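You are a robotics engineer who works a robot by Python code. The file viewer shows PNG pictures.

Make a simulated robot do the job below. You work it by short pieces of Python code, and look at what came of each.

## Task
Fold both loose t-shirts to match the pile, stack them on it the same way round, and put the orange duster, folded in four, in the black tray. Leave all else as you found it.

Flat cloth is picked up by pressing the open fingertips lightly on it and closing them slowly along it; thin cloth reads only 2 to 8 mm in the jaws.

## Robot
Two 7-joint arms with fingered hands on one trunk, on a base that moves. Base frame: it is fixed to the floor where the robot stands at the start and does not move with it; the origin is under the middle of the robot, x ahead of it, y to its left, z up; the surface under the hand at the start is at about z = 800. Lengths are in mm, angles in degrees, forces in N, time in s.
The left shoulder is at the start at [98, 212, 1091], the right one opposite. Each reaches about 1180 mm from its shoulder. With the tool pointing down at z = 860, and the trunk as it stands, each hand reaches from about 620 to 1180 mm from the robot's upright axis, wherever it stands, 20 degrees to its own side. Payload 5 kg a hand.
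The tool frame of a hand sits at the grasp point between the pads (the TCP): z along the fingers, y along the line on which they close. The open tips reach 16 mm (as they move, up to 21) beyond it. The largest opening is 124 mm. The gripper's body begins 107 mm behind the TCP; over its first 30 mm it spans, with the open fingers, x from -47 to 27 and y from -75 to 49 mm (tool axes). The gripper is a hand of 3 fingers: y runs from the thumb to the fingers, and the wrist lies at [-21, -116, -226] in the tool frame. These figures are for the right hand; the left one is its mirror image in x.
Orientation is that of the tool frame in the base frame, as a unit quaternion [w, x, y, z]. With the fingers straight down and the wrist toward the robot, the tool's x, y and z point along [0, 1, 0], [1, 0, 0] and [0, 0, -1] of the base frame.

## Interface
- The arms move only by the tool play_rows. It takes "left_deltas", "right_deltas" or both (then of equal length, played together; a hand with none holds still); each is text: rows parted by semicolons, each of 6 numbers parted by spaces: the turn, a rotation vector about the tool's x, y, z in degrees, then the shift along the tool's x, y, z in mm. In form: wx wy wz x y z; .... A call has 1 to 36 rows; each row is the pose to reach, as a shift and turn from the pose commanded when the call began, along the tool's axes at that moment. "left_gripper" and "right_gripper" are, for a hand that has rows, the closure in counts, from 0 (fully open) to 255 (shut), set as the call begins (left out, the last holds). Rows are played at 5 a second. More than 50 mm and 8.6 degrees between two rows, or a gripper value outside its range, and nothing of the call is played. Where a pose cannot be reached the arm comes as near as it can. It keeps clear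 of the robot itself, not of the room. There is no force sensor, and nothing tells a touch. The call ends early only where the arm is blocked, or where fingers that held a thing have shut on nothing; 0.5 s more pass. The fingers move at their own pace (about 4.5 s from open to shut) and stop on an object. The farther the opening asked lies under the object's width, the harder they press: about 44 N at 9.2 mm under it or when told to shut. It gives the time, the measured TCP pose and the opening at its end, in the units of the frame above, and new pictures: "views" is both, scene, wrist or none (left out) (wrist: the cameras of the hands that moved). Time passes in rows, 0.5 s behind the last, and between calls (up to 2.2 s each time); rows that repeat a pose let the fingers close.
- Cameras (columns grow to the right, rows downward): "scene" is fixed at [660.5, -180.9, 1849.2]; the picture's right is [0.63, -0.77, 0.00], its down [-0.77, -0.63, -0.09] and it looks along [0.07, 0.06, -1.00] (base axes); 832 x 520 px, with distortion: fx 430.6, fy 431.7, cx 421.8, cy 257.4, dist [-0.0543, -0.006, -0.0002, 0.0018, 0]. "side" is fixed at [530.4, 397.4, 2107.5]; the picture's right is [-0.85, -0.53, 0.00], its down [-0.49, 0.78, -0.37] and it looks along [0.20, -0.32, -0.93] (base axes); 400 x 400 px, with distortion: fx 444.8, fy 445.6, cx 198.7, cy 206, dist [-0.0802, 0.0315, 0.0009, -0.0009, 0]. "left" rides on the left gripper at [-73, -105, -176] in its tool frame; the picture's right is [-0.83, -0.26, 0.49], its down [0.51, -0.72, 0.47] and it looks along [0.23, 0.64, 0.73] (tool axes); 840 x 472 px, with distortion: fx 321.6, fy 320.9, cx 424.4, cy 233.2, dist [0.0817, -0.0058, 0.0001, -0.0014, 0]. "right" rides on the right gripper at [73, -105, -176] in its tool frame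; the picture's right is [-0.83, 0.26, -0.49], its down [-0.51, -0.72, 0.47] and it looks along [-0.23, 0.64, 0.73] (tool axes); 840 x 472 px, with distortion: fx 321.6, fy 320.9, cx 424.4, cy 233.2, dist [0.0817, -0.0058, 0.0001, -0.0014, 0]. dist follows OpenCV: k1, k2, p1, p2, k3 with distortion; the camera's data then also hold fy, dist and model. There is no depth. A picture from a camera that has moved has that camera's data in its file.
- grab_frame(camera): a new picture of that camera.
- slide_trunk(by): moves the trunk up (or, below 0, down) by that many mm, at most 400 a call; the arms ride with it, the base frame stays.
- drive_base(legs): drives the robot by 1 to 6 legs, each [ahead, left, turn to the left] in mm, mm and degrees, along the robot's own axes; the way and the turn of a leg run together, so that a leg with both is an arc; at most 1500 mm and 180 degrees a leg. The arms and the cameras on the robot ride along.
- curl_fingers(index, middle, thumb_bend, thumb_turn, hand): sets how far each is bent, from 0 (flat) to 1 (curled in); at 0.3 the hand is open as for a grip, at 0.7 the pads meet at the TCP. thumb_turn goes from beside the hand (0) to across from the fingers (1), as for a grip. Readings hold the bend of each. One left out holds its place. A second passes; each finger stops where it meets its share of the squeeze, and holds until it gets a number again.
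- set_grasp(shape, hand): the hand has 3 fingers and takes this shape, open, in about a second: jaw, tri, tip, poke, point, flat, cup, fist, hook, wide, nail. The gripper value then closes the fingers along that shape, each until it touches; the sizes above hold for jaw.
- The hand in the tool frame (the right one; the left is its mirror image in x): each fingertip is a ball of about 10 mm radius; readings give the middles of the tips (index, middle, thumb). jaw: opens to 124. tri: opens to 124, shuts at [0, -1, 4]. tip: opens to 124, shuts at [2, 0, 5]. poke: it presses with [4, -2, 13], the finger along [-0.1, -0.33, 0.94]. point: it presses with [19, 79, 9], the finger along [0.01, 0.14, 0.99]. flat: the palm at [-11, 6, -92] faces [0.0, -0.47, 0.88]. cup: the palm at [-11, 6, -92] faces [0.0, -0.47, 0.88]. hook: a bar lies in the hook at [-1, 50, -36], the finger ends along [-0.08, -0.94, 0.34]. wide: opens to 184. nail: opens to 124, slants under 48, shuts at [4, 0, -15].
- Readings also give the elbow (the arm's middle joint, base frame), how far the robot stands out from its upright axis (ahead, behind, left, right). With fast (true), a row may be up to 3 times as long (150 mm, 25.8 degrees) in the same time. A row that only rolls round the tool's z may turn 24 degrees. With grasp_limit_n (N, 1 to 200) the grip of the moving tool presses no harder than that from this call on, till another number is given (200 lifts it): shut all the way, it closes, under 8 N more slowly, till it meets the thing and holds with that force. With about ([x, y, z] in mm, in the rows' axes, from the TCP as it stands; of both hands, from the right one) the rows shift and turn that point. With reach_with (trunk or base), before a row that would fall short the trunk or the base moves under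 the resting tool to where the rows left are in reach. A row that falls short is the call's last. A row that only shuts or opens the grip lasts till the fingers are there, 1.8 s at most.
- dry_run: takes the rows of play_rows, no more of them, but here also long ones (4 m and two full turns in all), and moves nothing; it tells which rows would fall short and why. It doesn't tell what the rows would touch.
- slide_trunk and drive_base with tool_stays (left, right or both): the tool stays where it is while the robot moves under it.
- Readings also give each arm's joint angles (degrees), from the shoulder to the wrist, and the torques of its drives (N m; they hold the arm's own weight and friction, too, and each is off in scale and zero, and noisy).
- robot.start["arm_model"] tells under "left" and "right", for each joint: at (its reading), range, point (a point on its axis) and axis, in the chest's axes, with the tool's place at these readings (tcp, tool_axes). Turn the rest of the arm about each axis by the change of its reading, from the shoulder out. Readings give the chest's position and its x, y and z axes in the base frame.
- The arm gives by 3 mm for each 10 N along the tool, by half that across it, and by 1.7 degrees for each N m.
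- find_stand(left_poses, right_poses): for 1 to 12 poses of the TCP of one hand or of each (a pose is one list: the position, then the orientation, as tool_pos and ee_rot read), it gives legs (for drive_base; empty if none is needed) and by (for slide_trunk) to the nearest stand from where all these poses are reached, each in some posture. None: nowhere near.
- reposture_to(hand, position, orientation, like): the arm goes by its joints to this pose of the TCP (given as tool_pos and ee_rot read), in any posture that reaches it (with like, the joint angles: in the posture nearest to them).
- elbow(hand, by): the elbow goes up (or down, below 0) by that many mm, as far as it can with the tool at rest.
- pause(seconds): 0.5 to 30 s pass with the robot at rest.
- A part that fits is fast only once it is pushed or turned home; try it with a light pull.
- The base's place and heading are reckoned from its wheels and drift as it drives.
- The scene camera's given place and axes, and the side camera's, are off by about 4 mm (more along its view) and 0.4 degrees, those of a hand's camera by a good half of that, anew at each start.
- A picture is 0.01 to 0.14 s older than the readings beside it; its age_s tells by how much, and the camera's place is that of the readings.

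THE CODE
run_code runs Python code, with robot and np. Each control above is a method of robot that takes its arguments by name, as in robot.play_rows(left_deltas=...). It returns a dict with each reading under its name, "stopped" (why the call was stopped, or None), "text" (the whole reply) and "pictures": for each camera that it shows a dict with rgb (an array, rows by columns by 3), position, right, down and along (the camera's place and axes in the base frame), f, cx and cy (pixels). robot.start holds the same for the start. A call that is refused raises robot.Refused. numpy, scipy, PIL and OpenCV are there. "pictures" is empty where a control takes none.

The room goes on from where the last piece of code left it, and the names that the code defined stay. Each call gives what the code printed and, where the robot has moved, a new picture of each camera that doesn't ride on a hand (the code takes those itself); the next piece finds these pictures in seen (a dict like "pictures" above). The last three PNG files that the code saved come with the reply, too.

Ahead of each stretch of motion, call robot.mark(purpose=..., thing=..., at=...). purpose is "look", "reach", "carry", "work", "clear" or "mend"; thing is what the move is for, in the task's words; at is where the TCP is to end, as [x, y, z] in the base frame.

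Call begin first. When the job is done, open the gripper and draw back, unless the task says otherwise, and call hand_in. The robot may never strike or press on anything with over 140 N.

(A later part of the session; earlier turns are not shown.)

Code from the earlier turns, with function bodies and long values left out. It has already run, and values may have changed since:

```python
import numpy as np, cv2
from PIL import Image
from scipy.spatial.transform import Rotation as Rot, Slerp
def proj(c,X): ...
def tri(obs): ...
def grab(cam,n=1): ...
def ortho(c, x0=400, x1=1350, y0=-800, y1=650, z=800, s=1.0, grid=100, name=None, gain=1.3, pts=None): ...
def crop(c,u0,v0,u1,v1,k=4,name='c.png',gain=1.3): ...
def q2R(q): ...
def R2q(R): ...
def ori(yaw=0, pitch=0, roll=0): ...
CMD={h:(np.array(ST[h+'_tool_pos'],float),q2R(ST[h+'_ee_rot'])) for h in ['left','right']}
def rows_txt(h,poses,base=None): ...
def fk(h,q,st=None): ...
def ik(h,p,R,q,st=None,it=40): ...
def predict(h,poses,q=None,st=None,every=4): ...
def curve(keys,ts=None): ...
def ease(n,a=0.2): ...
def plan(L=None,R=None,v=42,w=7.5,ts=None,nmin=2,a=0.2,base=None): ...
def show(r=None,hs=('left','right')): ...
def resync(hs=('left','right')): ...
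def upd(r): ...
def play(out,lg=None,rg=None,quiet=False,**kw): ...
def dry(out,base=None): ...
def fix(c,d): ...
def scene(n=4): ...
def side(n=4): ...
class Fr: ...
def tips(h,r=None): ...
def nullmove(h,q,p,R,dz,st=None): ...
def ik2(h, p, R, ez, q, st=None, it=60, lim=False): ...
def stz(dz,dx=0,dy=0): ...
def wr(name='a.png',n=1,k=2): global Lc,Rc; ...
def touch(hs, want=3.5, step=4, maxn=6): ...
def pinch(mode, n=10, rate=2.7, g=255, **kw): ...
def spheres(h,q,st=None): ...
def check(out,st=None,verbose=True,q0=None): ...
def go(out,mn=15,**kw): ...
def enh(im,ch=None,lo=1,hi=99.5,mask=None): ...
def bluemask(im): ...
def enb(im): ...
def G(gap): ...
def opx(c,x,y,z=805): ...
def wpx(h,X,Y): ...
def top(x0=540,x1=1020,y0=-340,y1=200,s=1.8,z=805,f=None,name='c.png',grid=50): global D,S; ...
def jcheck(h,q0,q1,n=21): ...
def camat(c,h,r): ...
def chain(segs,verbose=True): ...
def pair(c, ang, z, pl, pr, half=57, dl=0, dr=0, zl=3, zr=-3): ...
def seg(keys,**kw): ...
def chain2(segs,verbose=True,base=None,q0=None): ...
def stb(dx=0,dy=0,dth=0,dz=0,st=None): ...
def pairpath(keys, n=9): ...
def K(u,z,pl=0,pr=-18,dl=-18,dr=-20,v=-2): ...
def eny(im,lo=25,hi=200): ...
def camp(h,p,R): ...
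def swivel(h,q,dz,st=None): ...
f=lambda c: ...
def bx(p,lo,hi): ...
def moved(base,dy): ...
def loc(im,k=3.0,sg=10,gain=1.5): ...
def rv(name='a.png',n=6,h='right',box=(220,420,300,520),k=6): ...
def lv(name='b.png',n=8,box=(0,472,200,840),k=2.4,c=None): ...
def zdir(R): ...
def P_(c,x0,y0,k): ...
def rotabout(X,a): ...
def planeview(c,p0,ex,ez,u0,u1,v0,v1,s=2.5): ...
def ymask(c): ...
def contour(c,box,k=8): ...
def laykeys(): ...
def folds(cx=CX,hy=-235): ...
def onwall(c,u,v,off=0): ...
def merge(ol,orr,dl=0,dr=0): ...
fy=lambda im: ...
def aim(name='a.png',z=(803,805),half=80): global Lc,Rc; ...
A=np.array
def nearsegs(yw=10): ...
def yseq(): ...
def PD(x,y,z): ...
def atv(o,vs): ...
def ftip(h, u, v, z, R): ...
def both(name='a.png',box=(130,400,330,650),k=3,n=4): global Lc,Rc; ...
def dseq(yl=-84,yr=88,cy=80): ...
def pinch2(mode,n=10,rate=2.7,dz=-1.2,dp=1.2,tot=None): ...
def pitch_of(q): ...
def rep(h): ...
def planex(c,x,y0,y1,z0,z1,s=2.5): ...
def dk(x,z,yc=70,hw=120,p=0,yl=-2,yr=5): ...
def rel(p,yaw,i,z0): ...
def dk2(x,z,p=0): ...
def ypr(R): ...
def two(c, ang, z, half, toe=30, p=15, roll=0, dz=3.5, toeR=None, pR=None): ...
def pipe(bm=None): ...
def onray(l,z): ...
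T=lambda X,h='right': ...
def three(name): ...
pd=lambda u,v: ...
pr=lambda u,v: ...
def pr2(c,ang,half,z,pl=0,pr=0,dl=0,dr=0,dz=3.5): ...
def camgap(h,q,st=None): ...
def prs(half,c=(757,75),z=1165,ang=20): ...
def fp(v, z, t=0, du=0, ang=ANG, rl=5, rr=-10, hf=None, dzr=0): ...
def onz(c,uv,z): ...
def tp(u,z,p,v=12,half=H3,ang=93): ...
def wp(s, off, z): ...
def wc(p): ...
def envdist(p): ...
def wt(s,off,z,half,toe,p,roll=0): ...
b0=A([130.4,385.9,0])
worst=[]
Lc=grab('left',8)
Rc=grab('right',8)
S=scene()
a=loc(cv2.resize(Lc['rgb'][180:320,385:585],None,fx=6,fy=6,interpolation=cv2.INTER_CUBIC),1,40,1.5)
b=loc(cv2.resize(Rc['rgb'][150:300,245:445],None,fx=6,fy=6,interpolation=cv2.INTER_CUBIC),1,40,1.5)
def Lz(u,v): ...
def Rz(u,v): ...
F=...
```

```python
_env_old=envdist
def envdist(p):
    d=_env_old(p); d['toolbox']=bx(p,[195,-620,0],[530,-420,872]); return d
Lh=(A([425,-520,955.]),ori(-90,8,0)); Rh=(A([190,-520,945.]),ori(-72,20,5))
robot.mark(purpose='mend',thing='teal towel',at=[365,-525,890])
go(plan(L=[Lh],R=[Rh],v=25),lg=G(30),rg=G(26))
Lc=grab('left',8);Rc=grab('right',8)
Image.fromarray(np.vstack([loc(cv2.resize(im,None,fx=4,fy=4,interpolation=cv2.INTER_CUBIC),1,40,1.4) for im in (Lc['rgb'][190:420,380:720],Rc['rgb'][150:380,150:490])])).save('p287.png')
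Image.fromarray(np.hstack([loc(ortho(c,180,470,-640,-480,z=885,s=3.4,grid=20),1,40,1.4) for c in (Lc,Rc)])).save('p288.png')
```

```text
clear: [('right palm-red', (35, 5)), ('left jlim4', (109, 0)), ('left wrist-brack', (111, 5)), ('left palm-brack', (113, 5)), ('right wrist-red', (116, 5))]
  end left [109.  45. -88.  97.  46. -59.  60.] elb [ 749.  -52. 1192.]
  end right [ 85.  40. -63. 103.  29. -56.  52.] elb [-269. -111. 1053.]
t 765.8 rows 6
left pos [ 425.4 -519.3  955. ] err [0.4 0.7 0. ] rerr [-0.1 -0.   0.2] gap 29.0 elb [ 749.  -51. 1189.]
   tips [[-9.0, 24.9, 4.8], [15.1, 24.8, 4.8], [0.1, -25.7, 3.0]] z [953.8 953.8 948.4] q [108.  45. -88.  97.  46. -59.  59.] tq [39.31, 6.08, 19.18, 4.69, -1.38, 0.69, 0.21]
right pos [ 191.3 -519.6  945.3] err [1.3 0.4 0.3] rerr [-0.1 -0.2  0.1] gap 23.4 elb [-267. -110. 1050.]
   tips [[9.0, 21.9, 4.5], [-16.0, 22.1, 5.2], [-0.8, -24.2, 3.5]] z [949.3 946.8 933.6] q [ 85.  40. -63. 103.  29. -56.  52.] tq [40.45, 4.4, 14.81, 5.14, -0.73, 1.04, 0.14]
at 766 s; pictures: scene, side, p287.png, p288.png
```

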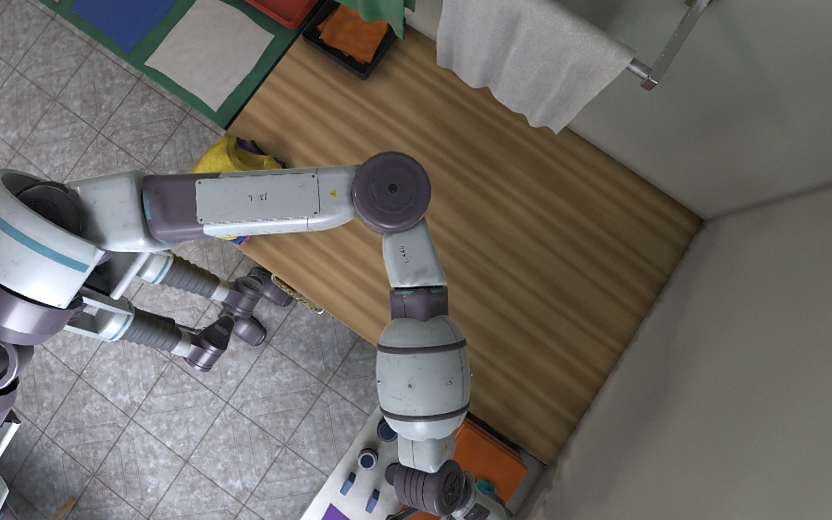

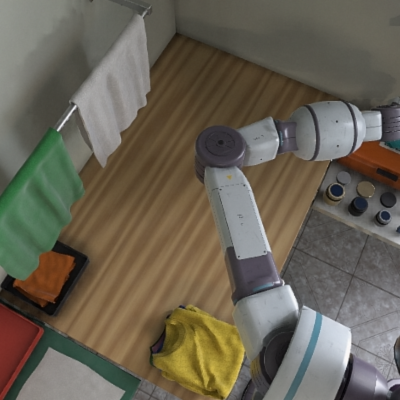

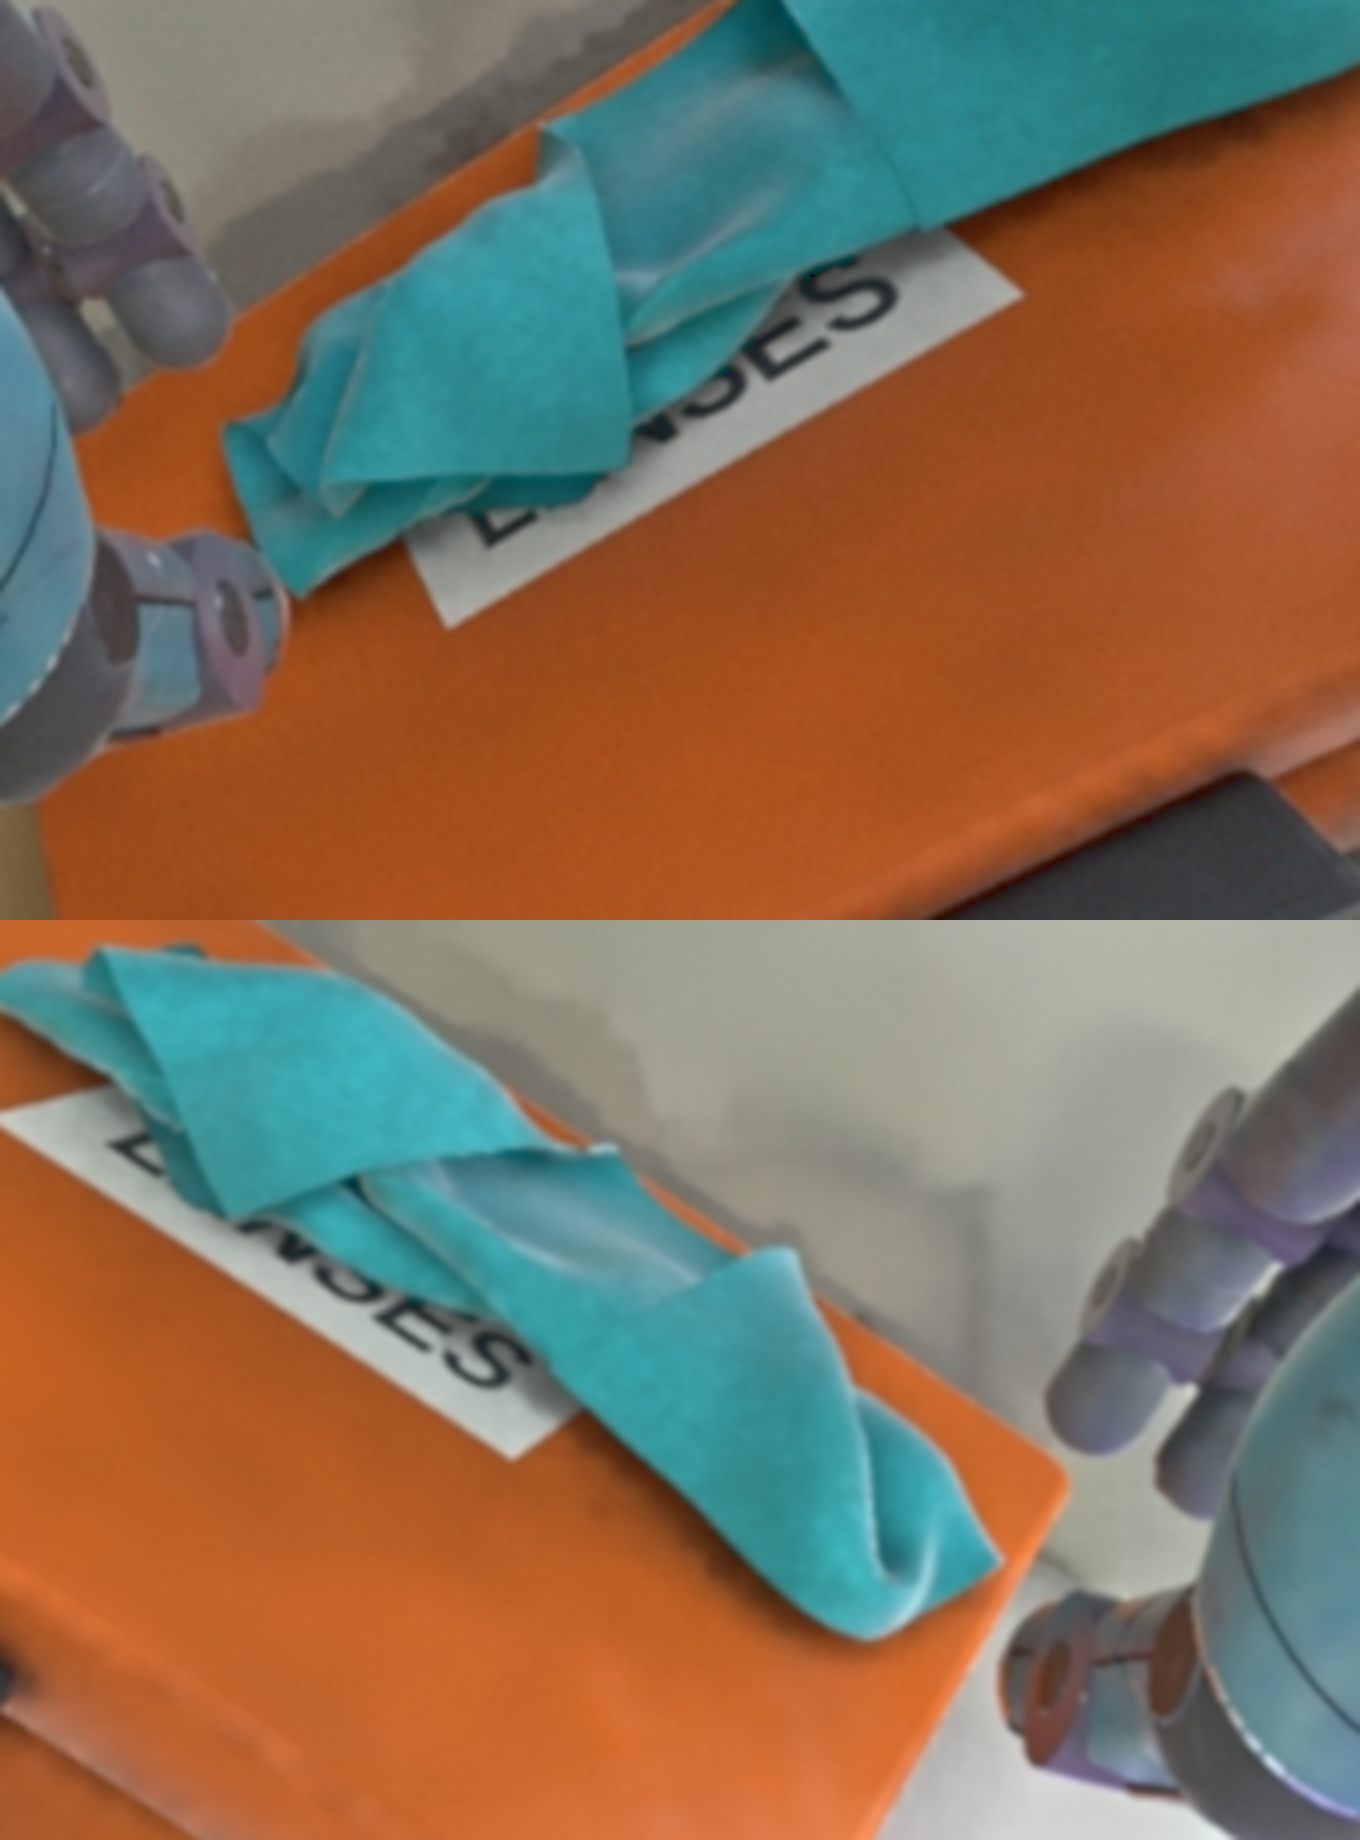

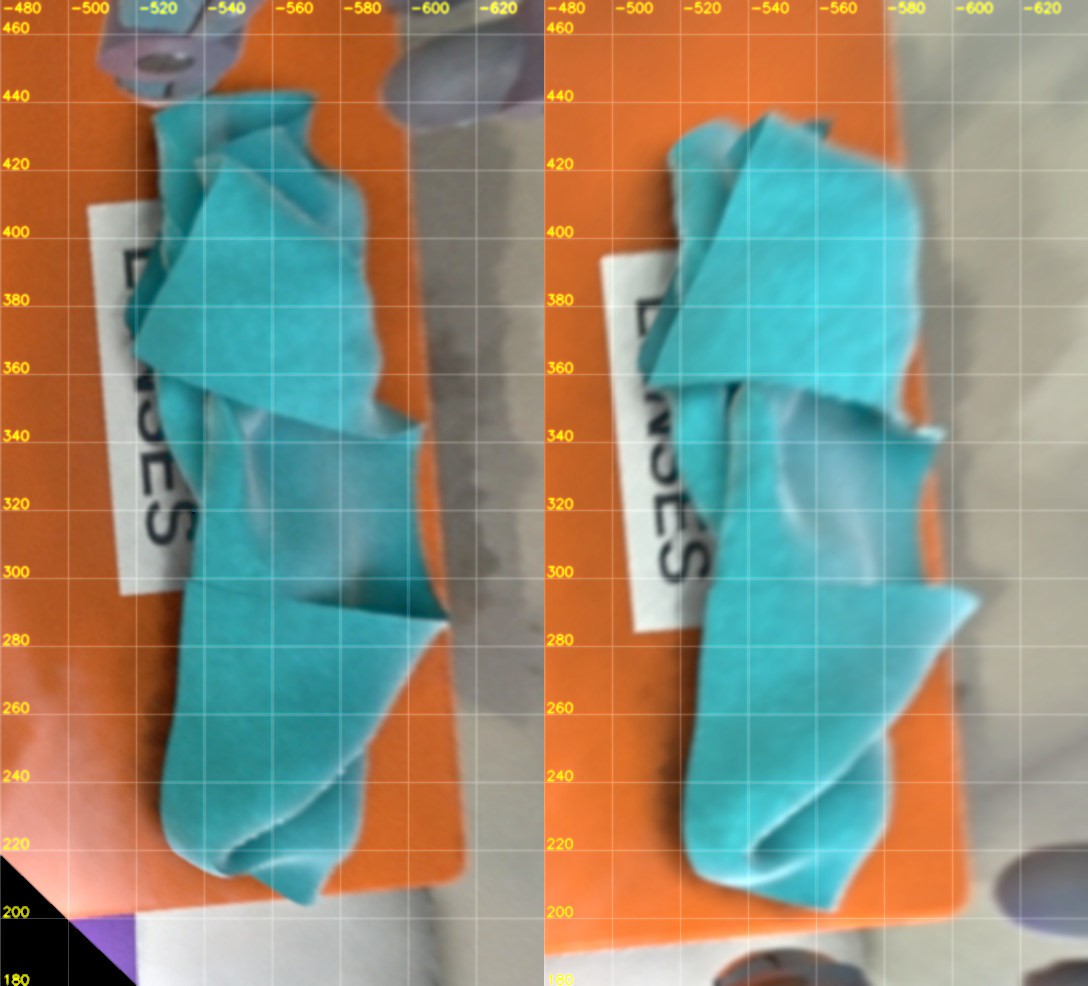

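```python
def Lz(u,v): return (Lc,380+(u+.5)/4-.5,190+(v+.5)/4-.5)
def Rz(u,v): return (Rc,150+(u+.5)/4-.5,150+(v-920+.5)/4-.5)
F={'label NR':((1023,294),(513,1461)),'label NL':((448,630),(-3,1112)),'C1':((628,468),(228,1218)),'fold':((325,482),(103,948)),'C2':((922,228),(552,1368)),'back2':((542,126),(615,1146)),'low':((590,497),(205,1210)),'lowL':((300,597),(-5,1000)),'midfold':((630,345),(362,1187))}
for k,(l,r) in F.items():
    X,e=tri([Lz(*l),Rz(*r)]); print(k,X.round(1),np.round(e,1))
Image.fromarray(np.hstack([loc(cv2.resize(im,None,fx=7,fy=7,interpolation=cv2.INTER_CUBIC),1,40,1.6) for im in (Lc['rgb'][230:350,425:560],Rc['rgb'][135:255,135:260])])).save('p289.png')
print('left thumb as seen by right cam:',proj(Rc,tips('left')).round(1))
Image.fromarray(loc(cv2.resize(Rc['rgb'][0:260,60:360],None,fx=4,fy=4,interpolation=cv2.INTER_CUBIC),1,40,1.3)).save('p290.png')
```

```text
label NR [ 291.4 -523.1  867.5] [2. 2.]
label NL [ 414.3 -514.2  866. ] [0.8 0.8]
C1 [ 367.3 -523.3  872.3] [2. 2.]
fold [ 418.6 -534.   899.6] [2. 2.]
C2 [ 299.  -536.3  880.1] [2. 2.]
back2 [ 345.3 -605.4  881. ] [1.9 1.9]
low [ 376.9 -526.3  865. ] [1.1 1.1]
lowL [ 441.1 -532.2  870.6] [1.3 1.3]
midfold [ 354.5 -539.2  884.8] [2. 2.]
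left thumb as seen by right cam: [[203.9  95.4]
 [178.3  76.3]
 [108.9  89.4]]
at 766 s; pictures: p289.png, p290.png
```

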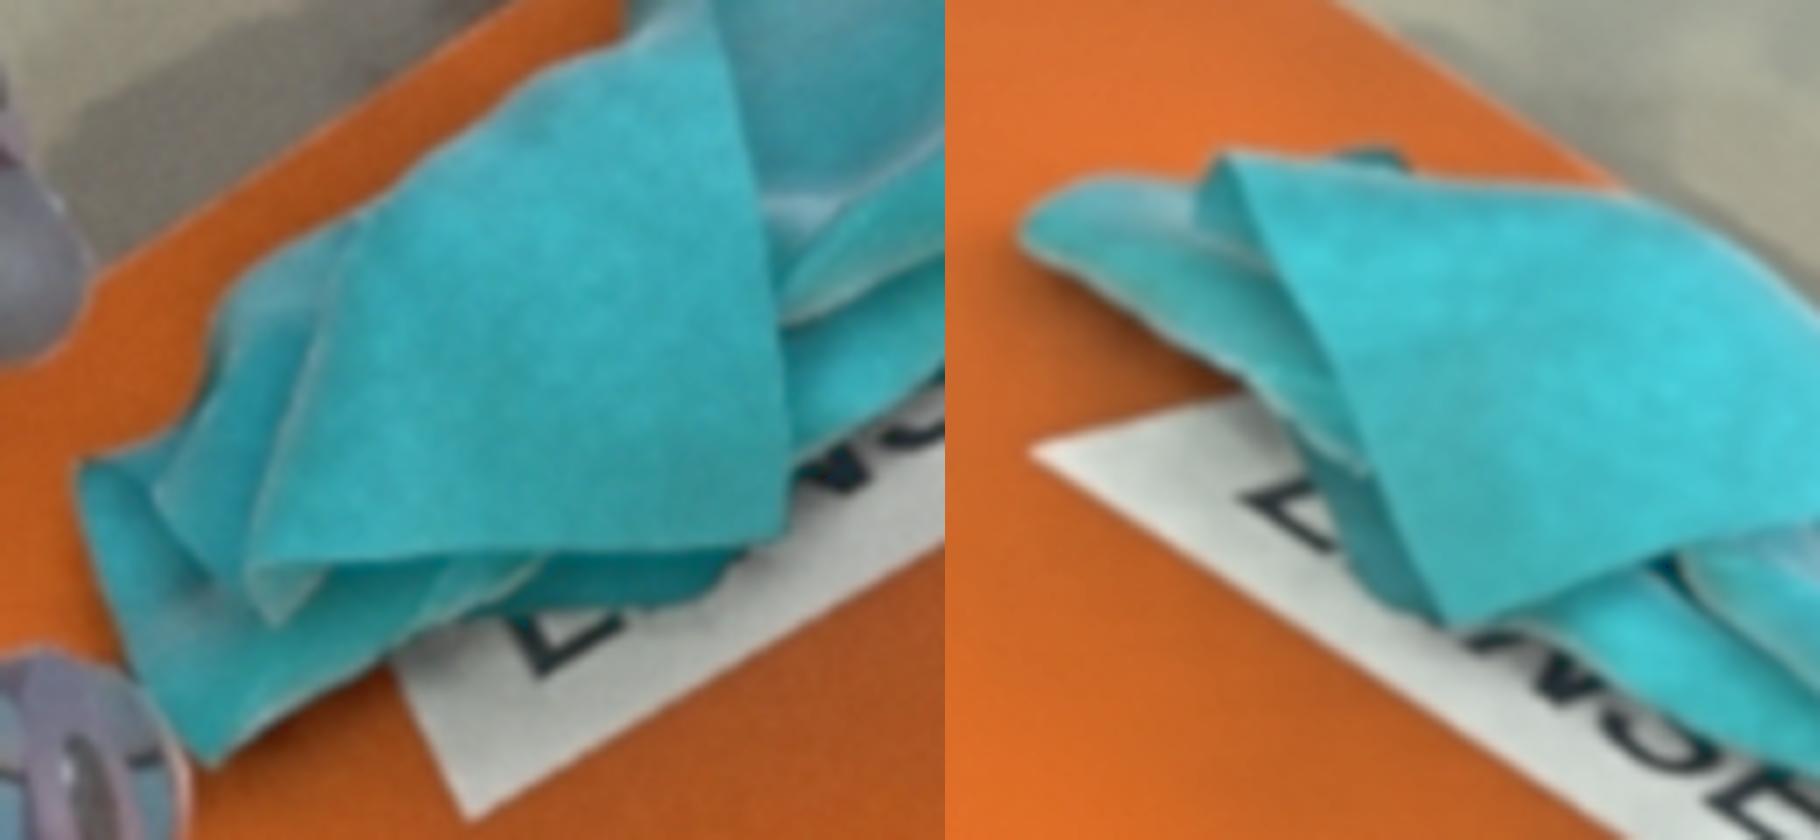

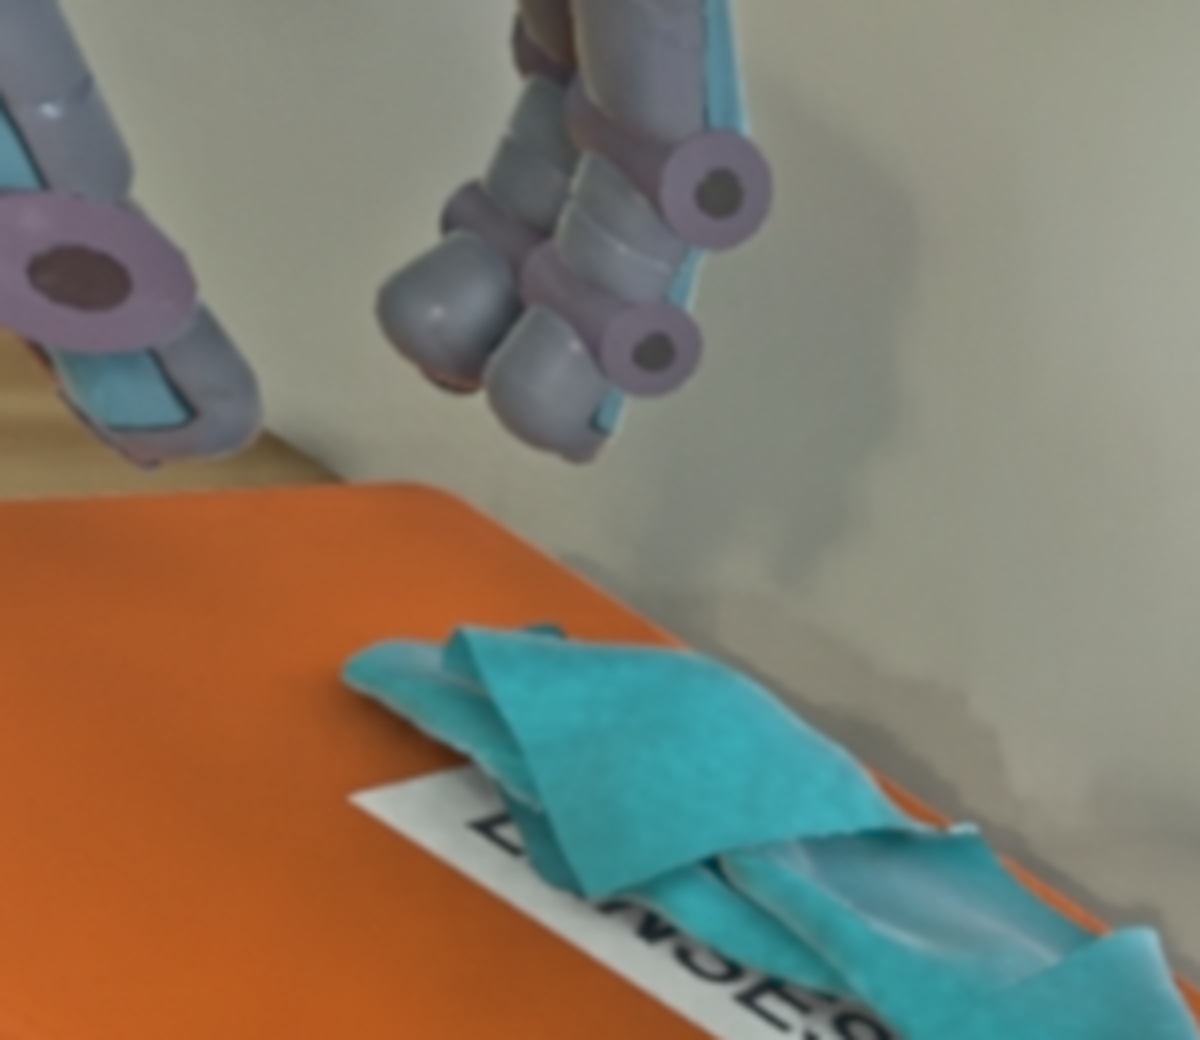

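```python
RL=ori(-104,48,0); TH=A([0.1,-25.7,3.0])
def lth(p,R=RL): return (A(p,float)-R.apply(TH),R)
o=plan(L=[lth([415,-490,925],ori(-99,32,0)),lth([404,-508,892])],v=14,w=6)
check(o); print(len(o['left']),o['left'][-1][0])
r=robot.dry_run(left_deltas=rows_txt('left',o['left'])); print(r['text'])
```

```text
clear: [('left wrist-shelf', (56, 8)), ('left palm-toolbox', (60, 8)), ('left cam-shelf', (68, 8)), ('left fore-shelf', (71, 8)), ('left palm-shelf', (72, 8))]
  end left [ 79.  50. -71. 102. -27. -31.  94.] elb [ 770.   39. 1042.]
9 [ 400.28207168 -522.49843946  913.10621383]
every row is in reach
left fingertips at the last pose, as now bent (base frame): [[387.0, -540.0, 928.0], [410.0, -545.0, 928.0], [404.0, -507.0, 892.0]]
at 766 s; pictures: scene, side
```

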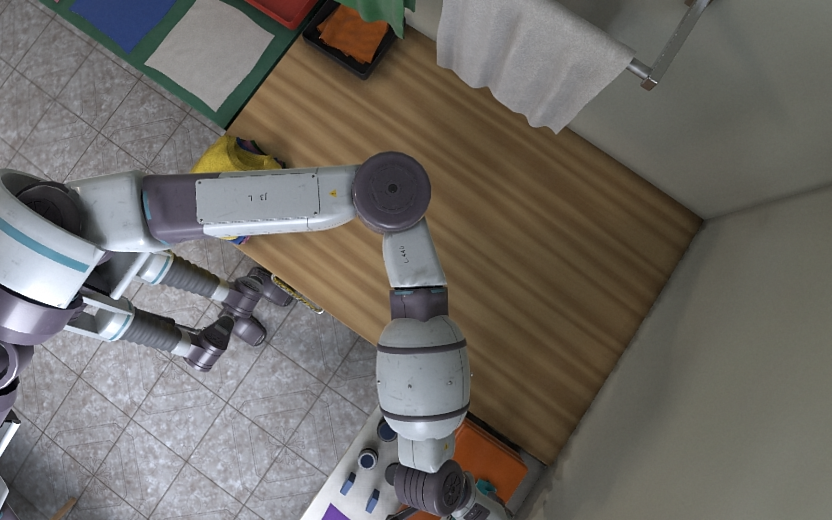

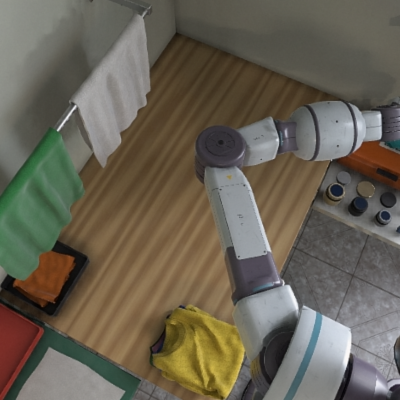

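```python
go(o)
def look(name,X,k=6,w=70,h=55,cams=('left','right')):
    global Lc,Rc
    Lc=grab('left',6);Rc=grab('right',6); ims=[]
    for c in (Lc,Rc):
        u,v=proj(c,A(X,float)).astype(int); u=int(np.clip(u,w,840-w)); v=int(np.clip(v,h,472-h)); print('crop',u-w,v-h,k)
        ims.append(loc(cv2.resize(c['rgb'][v-h:v+h,u-w:u+w],None,fx=k,fy=k,interpolation=cv2.INTER_CUBIC),1,40,1.4))
    Image.fromarray(np.hstack(ims)).save(name)
look('p291.png',[398,-525,895],k=5,w=90,h=75)
```

```text
clear: [('left wrist-shelf', (56, 8)), ('left palm-toolbox', (60, 8)), ('left cam-shelf', (68, 8)), ('left fore-shelf', (71, 8)), ('left palm-shelf', (72, 8))]
  end left [ 79.  50. -71. 102. -27. -31.  94.] elb [ 770.   39. 1042.]
t 768.1 rows 9
left pos [ 399.1 -522.5  913.7] err [-1.2 -0.   0.6] rerr [0.1 0.  0.1] gap 29.0 elb [ 770.   38. 1044.]
   tips [[-9.0, 24.9, 4.8], [15.1, 24.8, 4.8], [0.1, -25.7, 3.0]] z [928.9 928.9 892.6] q [ 79.  50. -72. 102. -27. -32.  94.] tq [33.27, 12.92, 18.56, 9.15, -1.25, -0.31, 0.34]
crop 347 247 5
crop 95 102 5
at 768 s; pictures: scene, side, p291.png
```

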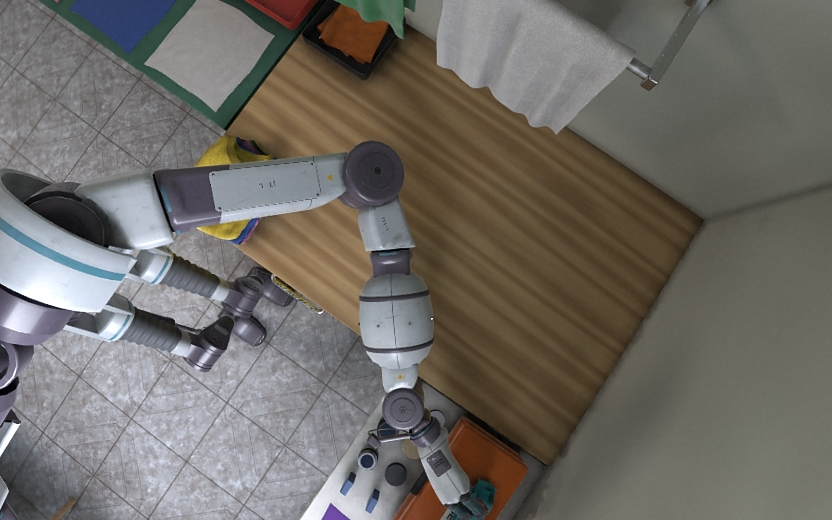

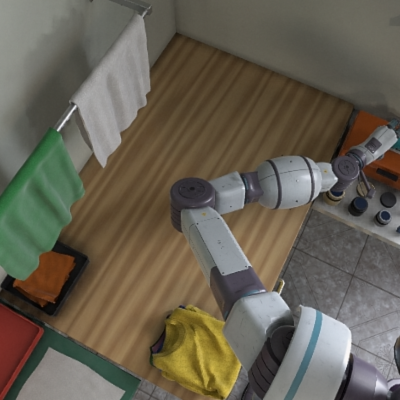

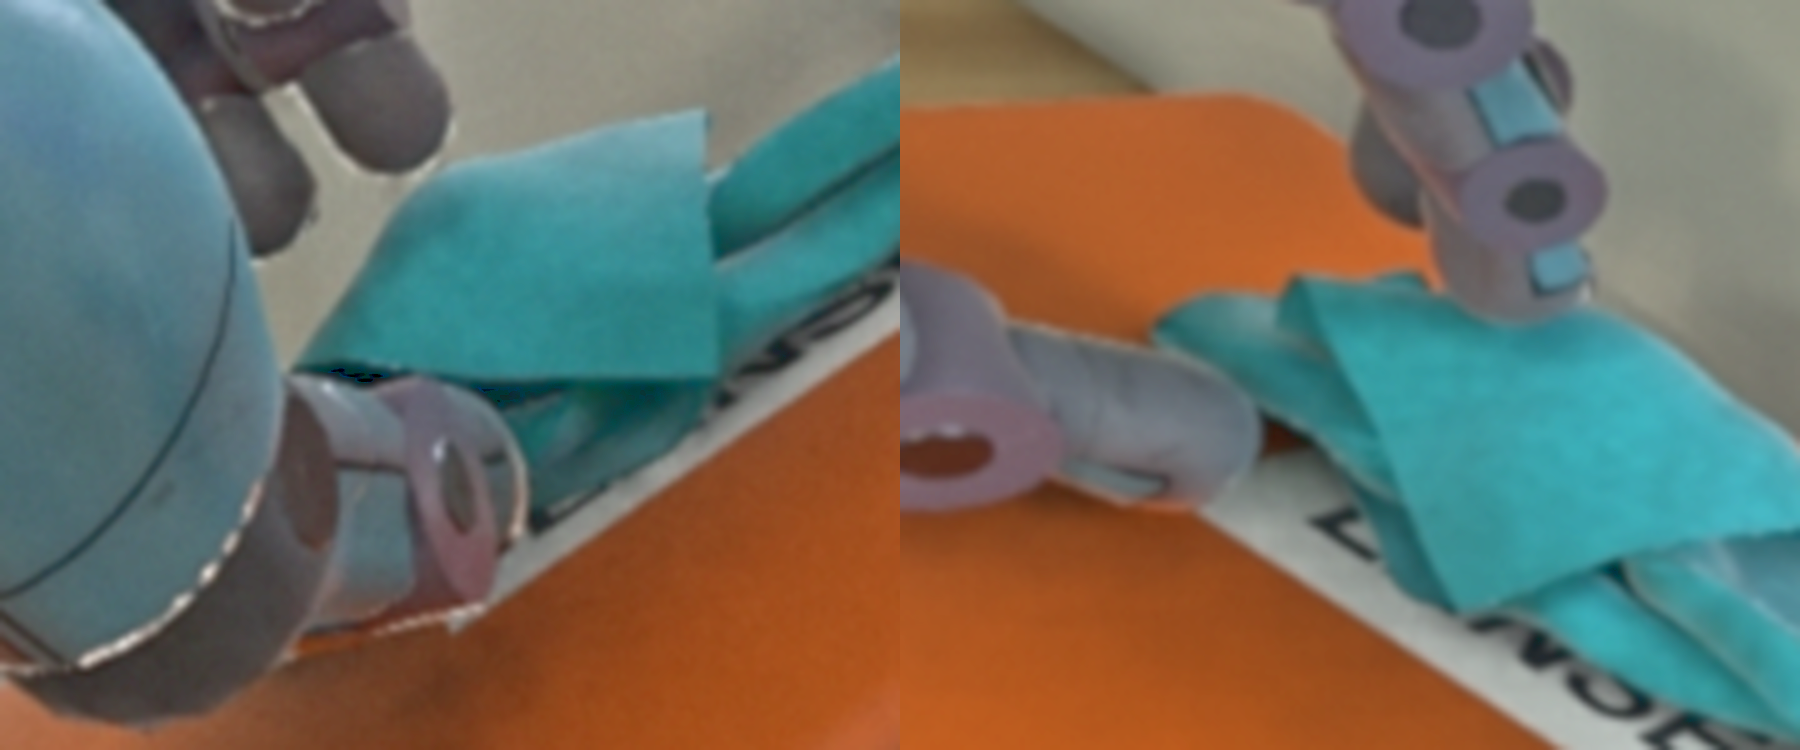

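```python
def pair(l,r,cl,cr,k,wpx):
    X,e=tri([(Lc,cl[0]+(l[0]+.5)/k-.5,cl[1]+(l[1]+.5)/k-.5),(Rc,cr[0]+(r[0]-wpx+.5)/k-.5,cr[1]+(r[1]+.5)/k-.5)]); return X.round(1),round(e[0],1)
for k,(l,r) in {'C1':((718,378),(1465,612)),'fold':((295,370),(1300,278)),'thumb':((455,458),(1185,437)),'index':((375,105),(1505,245)),'label':((453,632),(1190,505))}.items():
    print(k,pair(l,r,(347,247),(95,102),5,900))
print(tips('left').round(1))
```

```text
C1 (array([ 366.4, -520.5,  876.3]), np.float64(2.3))
fold (array([ 414.1, -527. ,  905.1]), np.float64(2.2))
thumb (array([ 399.1, -502.5,  891.4]), np.float64(2.1))
index (array([ 386.7, -533.2,  929.3]), np.float64(2.0))
label (array([ 410.8, -512.8,  868.7]), np.float64(3.9))
[[ 385.4 -540.   928.9]
 [ 408.8 -545.7  928.9]
 [ 402.9 -508.   892.6]]
at 768 s; pictures: none, as the robot has not moved
```

```python
go(plan(L=[lth([401,-520,888]),lth([398,-534,888]),lth([393,-541,892])],v=6))
look('p292.png',[392,-535,897],k=5,w=90,h=75)
```

```text
clear: [('left wrist-shelf', (52, 4)), ('left palm-toolbox', (56, 2)), ('left cam-shelf', (64, 4)), ('left fore-shelf', (66, 5)), ('left palm-shelf', (68, 2))]
  end left [ 81.  46. -72.  97. -26. -30.  94.] elb [ 750.   14. 1041.]
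t 770.2 rows 8
left pos [ 388.6 -555.2  912.6] err [-0.7  0.3 -0.5] rerr [ 0.1  0.2 -0.1] gap 29.0 elb [ 750.   14. 1038.]
   tips [[-9.0, 24.9, 4.8], [15.1, 24.8, 4.8], [0.1, -25.7, 3.0]] z [927.8 927.8 891.5] q [ 80.  46. -72.  97. -26. -30.  93.] tq [35.64, 12.91, 18.19, 10.08, -0.98, -0.31, 0.22]
crop 340 258 5
crop 115 102 5
at 770 s; pictures: scene, side, p292.png
```

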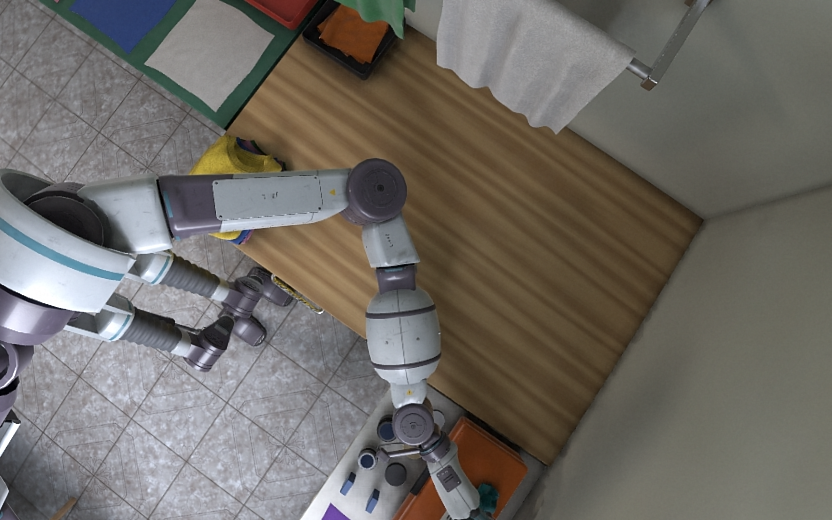

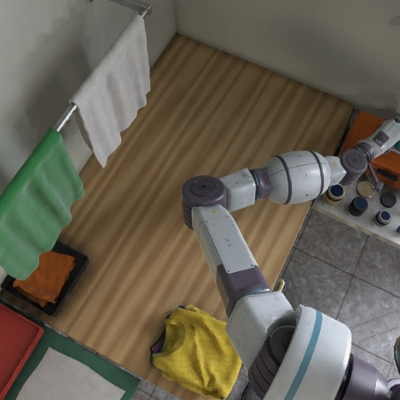

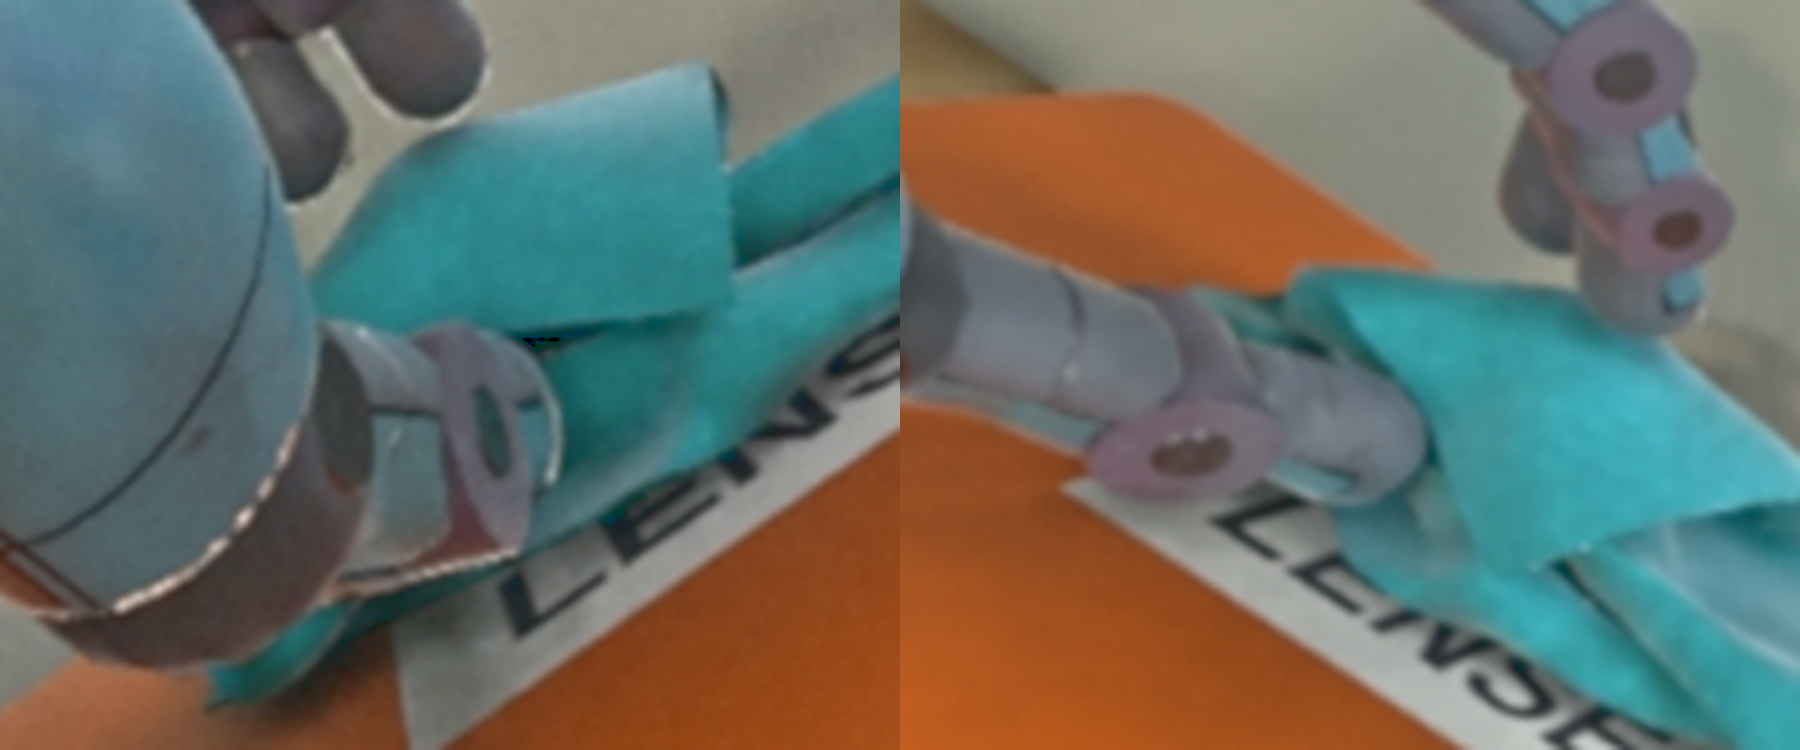

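```python
for k,(l,r) in {'C1':((733,300),(1520,578)),'thumb':((490,403),(1355,437)),'index':((410,50),(1640,265)),'backtop':((708,65),(1800,497))}.items():
    print(k,pair(l,r,(340,258),(115,102),5,900))
print(tips('left').round(1))
```

```text
C1 (array([ 356.9, -537.3,  884.8]), np.float64(2.4))
thumb (array([ 388.2, -532.8,  891.6]), np.float64(1.9))
index (array([ 376.2, -566.3,  928.6]), np.float64(1.9))
backtop (array([ 340.6, -576.2,  902.5]), np.float64(2.4))
[[ 375.  -572.7  927.8]
 [ 398.4 -578.4  927.8]
 [ 392.3 -540.7  891.5]]
at 770 s; pictures: none, as the robot has not moved
```

```python
RL2=ori(-112,38,0)
rows=[]
for i in range(10):
    a=min(1,(i+1)/3); R=ori(-104-8*a,48-10*a,0)
    ty=-25.7+min(17,2.7*max(0,i+0.3))
    rows.append((A([392,-542,893.5])-R.apply([0,ty,3.3]),R))
go({'left':rows},lg=255,grasp_limit_n=40)
look('p293.png',[385,-545,900],k=5,w=90,h=75)
```

```text
clear: [('left palm-toolbox', (65, 9)), ('left wrist-shelf', (70, 0)), ('left palm-shelf', (77, 9)), ('left cam-shelf', (80, 0)), ('left fore-shelf', (85, 0))]
  end left [ 93.  49. -85.  96.  -5. -21.  83.] elb [ 768.   -5. 1107.]
t 772.5 rows 10
left pos [ 390.1 -546.5  901.3] err [-0.1 -0.  -0.2] rerr [ 0.1  0.  -0.1] gap 0.0 elb [ 767.   -5. 1106.]
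   tips [[-8.9, 4.9, 5.7], [17.1, 2.1, 4.7], [0.9, -9.7, 3.8]] z [899.8 898.9 892.3] q [ 93.  49. -85.  96.  -5. -21.  83.] tq [37.08, 10.35, 18.72, 6.65, -0.75, 0.08, 0.24]
crop 339 222 5
crop 134 102 5
at 779 s; pictures: scene, side, p293.png
```

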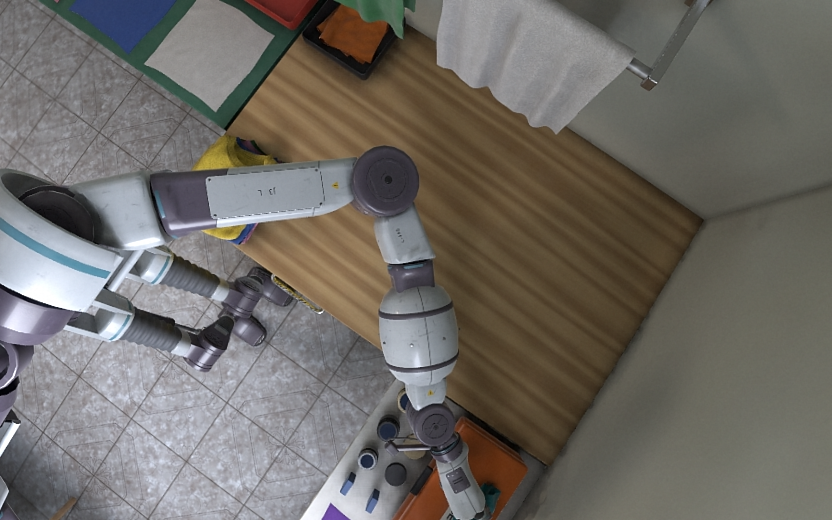

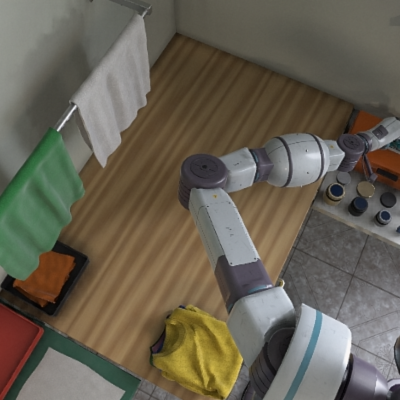

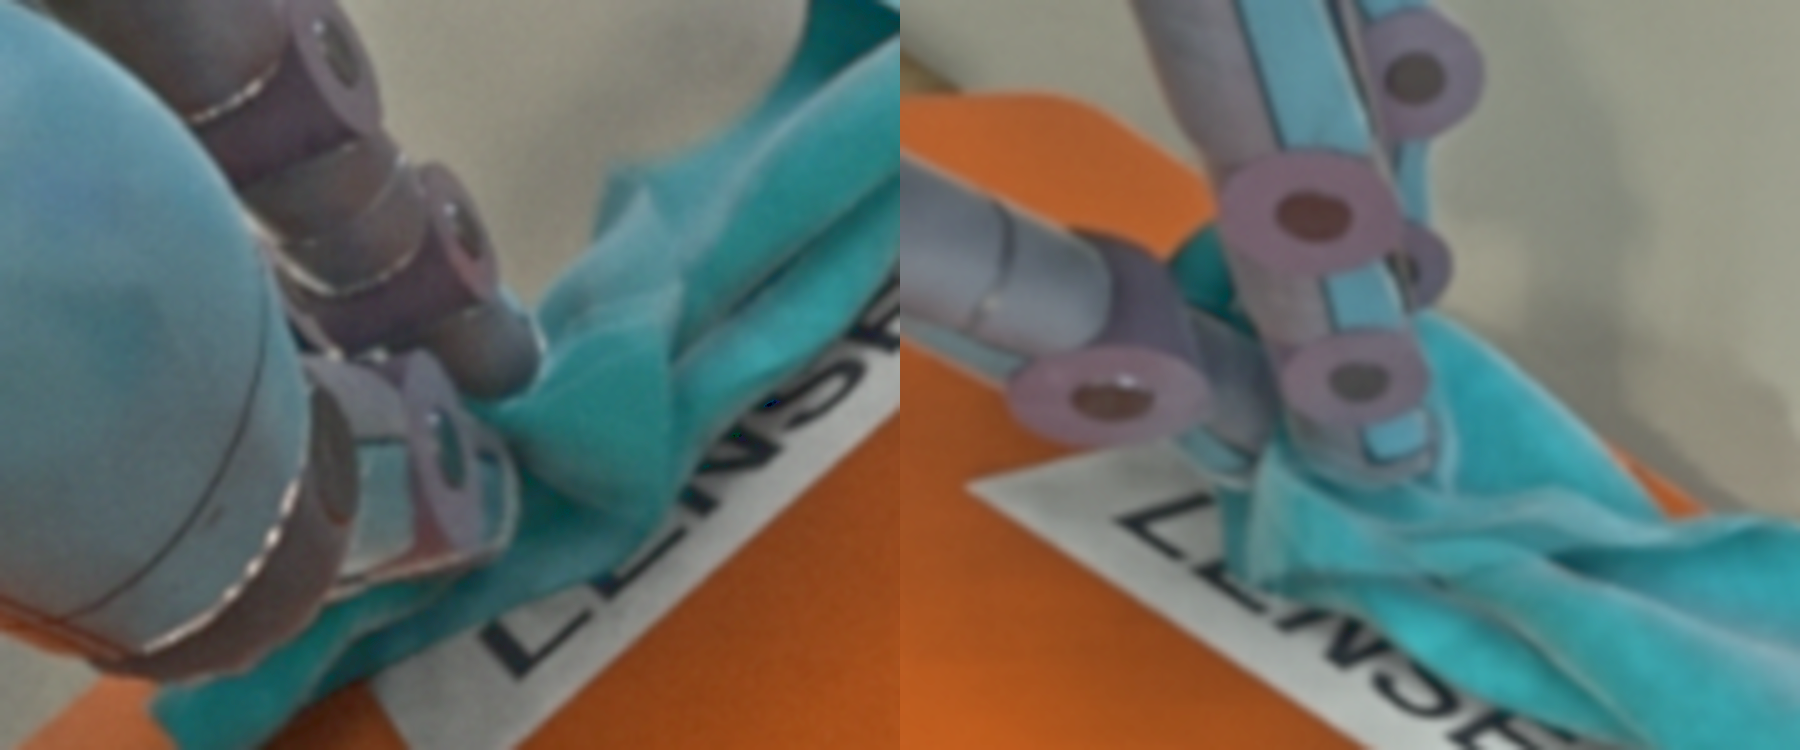

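```python
go(plan(L=[(A([396,-548,925.]),ori(-110,38,0)),(A([420,-548,965.]),ori(-105,38,0))],v=10))
Lc=grab('left',6);Rc=grab('right',6)
Image.fromarray(np.vstack([loc(cv2.resize(im,None,fx=3.2,fy=3.2,interpolation=cv2.INTER_CUBIC),1,40,1.4) for im in (Lc['rgb'][180:440,370:740],Rc['rgb'][70:330,90:460])])).save('p294.png')
```

```text
clear: [('left palm-toolbox', (69, 0)), ('left palm-shelf', (81, 0)), ('left wrist-shelf', (90, 0)), ('left cam-shelf', (94, 0)), ('left wrist-toolbox', (99, 0))]
  end left [ 99.  52. -87. 101.   2. -30.  82.] elb [7.840e+02 1.000e+00 1.147e+03]
t 782.3 rows 9
left pos [ 419.8 -548.1  964. ] err [-0.2 -0.1 -1. ] rerr [ 0.1 -0.1 -0.2] gap 0.0 elb [ 7.84e+02 -1.00e+00  1.15e+03]
   tips [[-9.1, 2.8, 4.6], [17.4, 3.0, 4.9], [3.3, -9.2, 3.9]] z [962.1 961.9 955.3] q [100.  52. -88. 100.   2. -30.  83.] tq [37.67, 8.54, 19.24, 5.76, -1.04, 0.12, 0.2]
at 783 s; pictures: scene, side, p294.png
```

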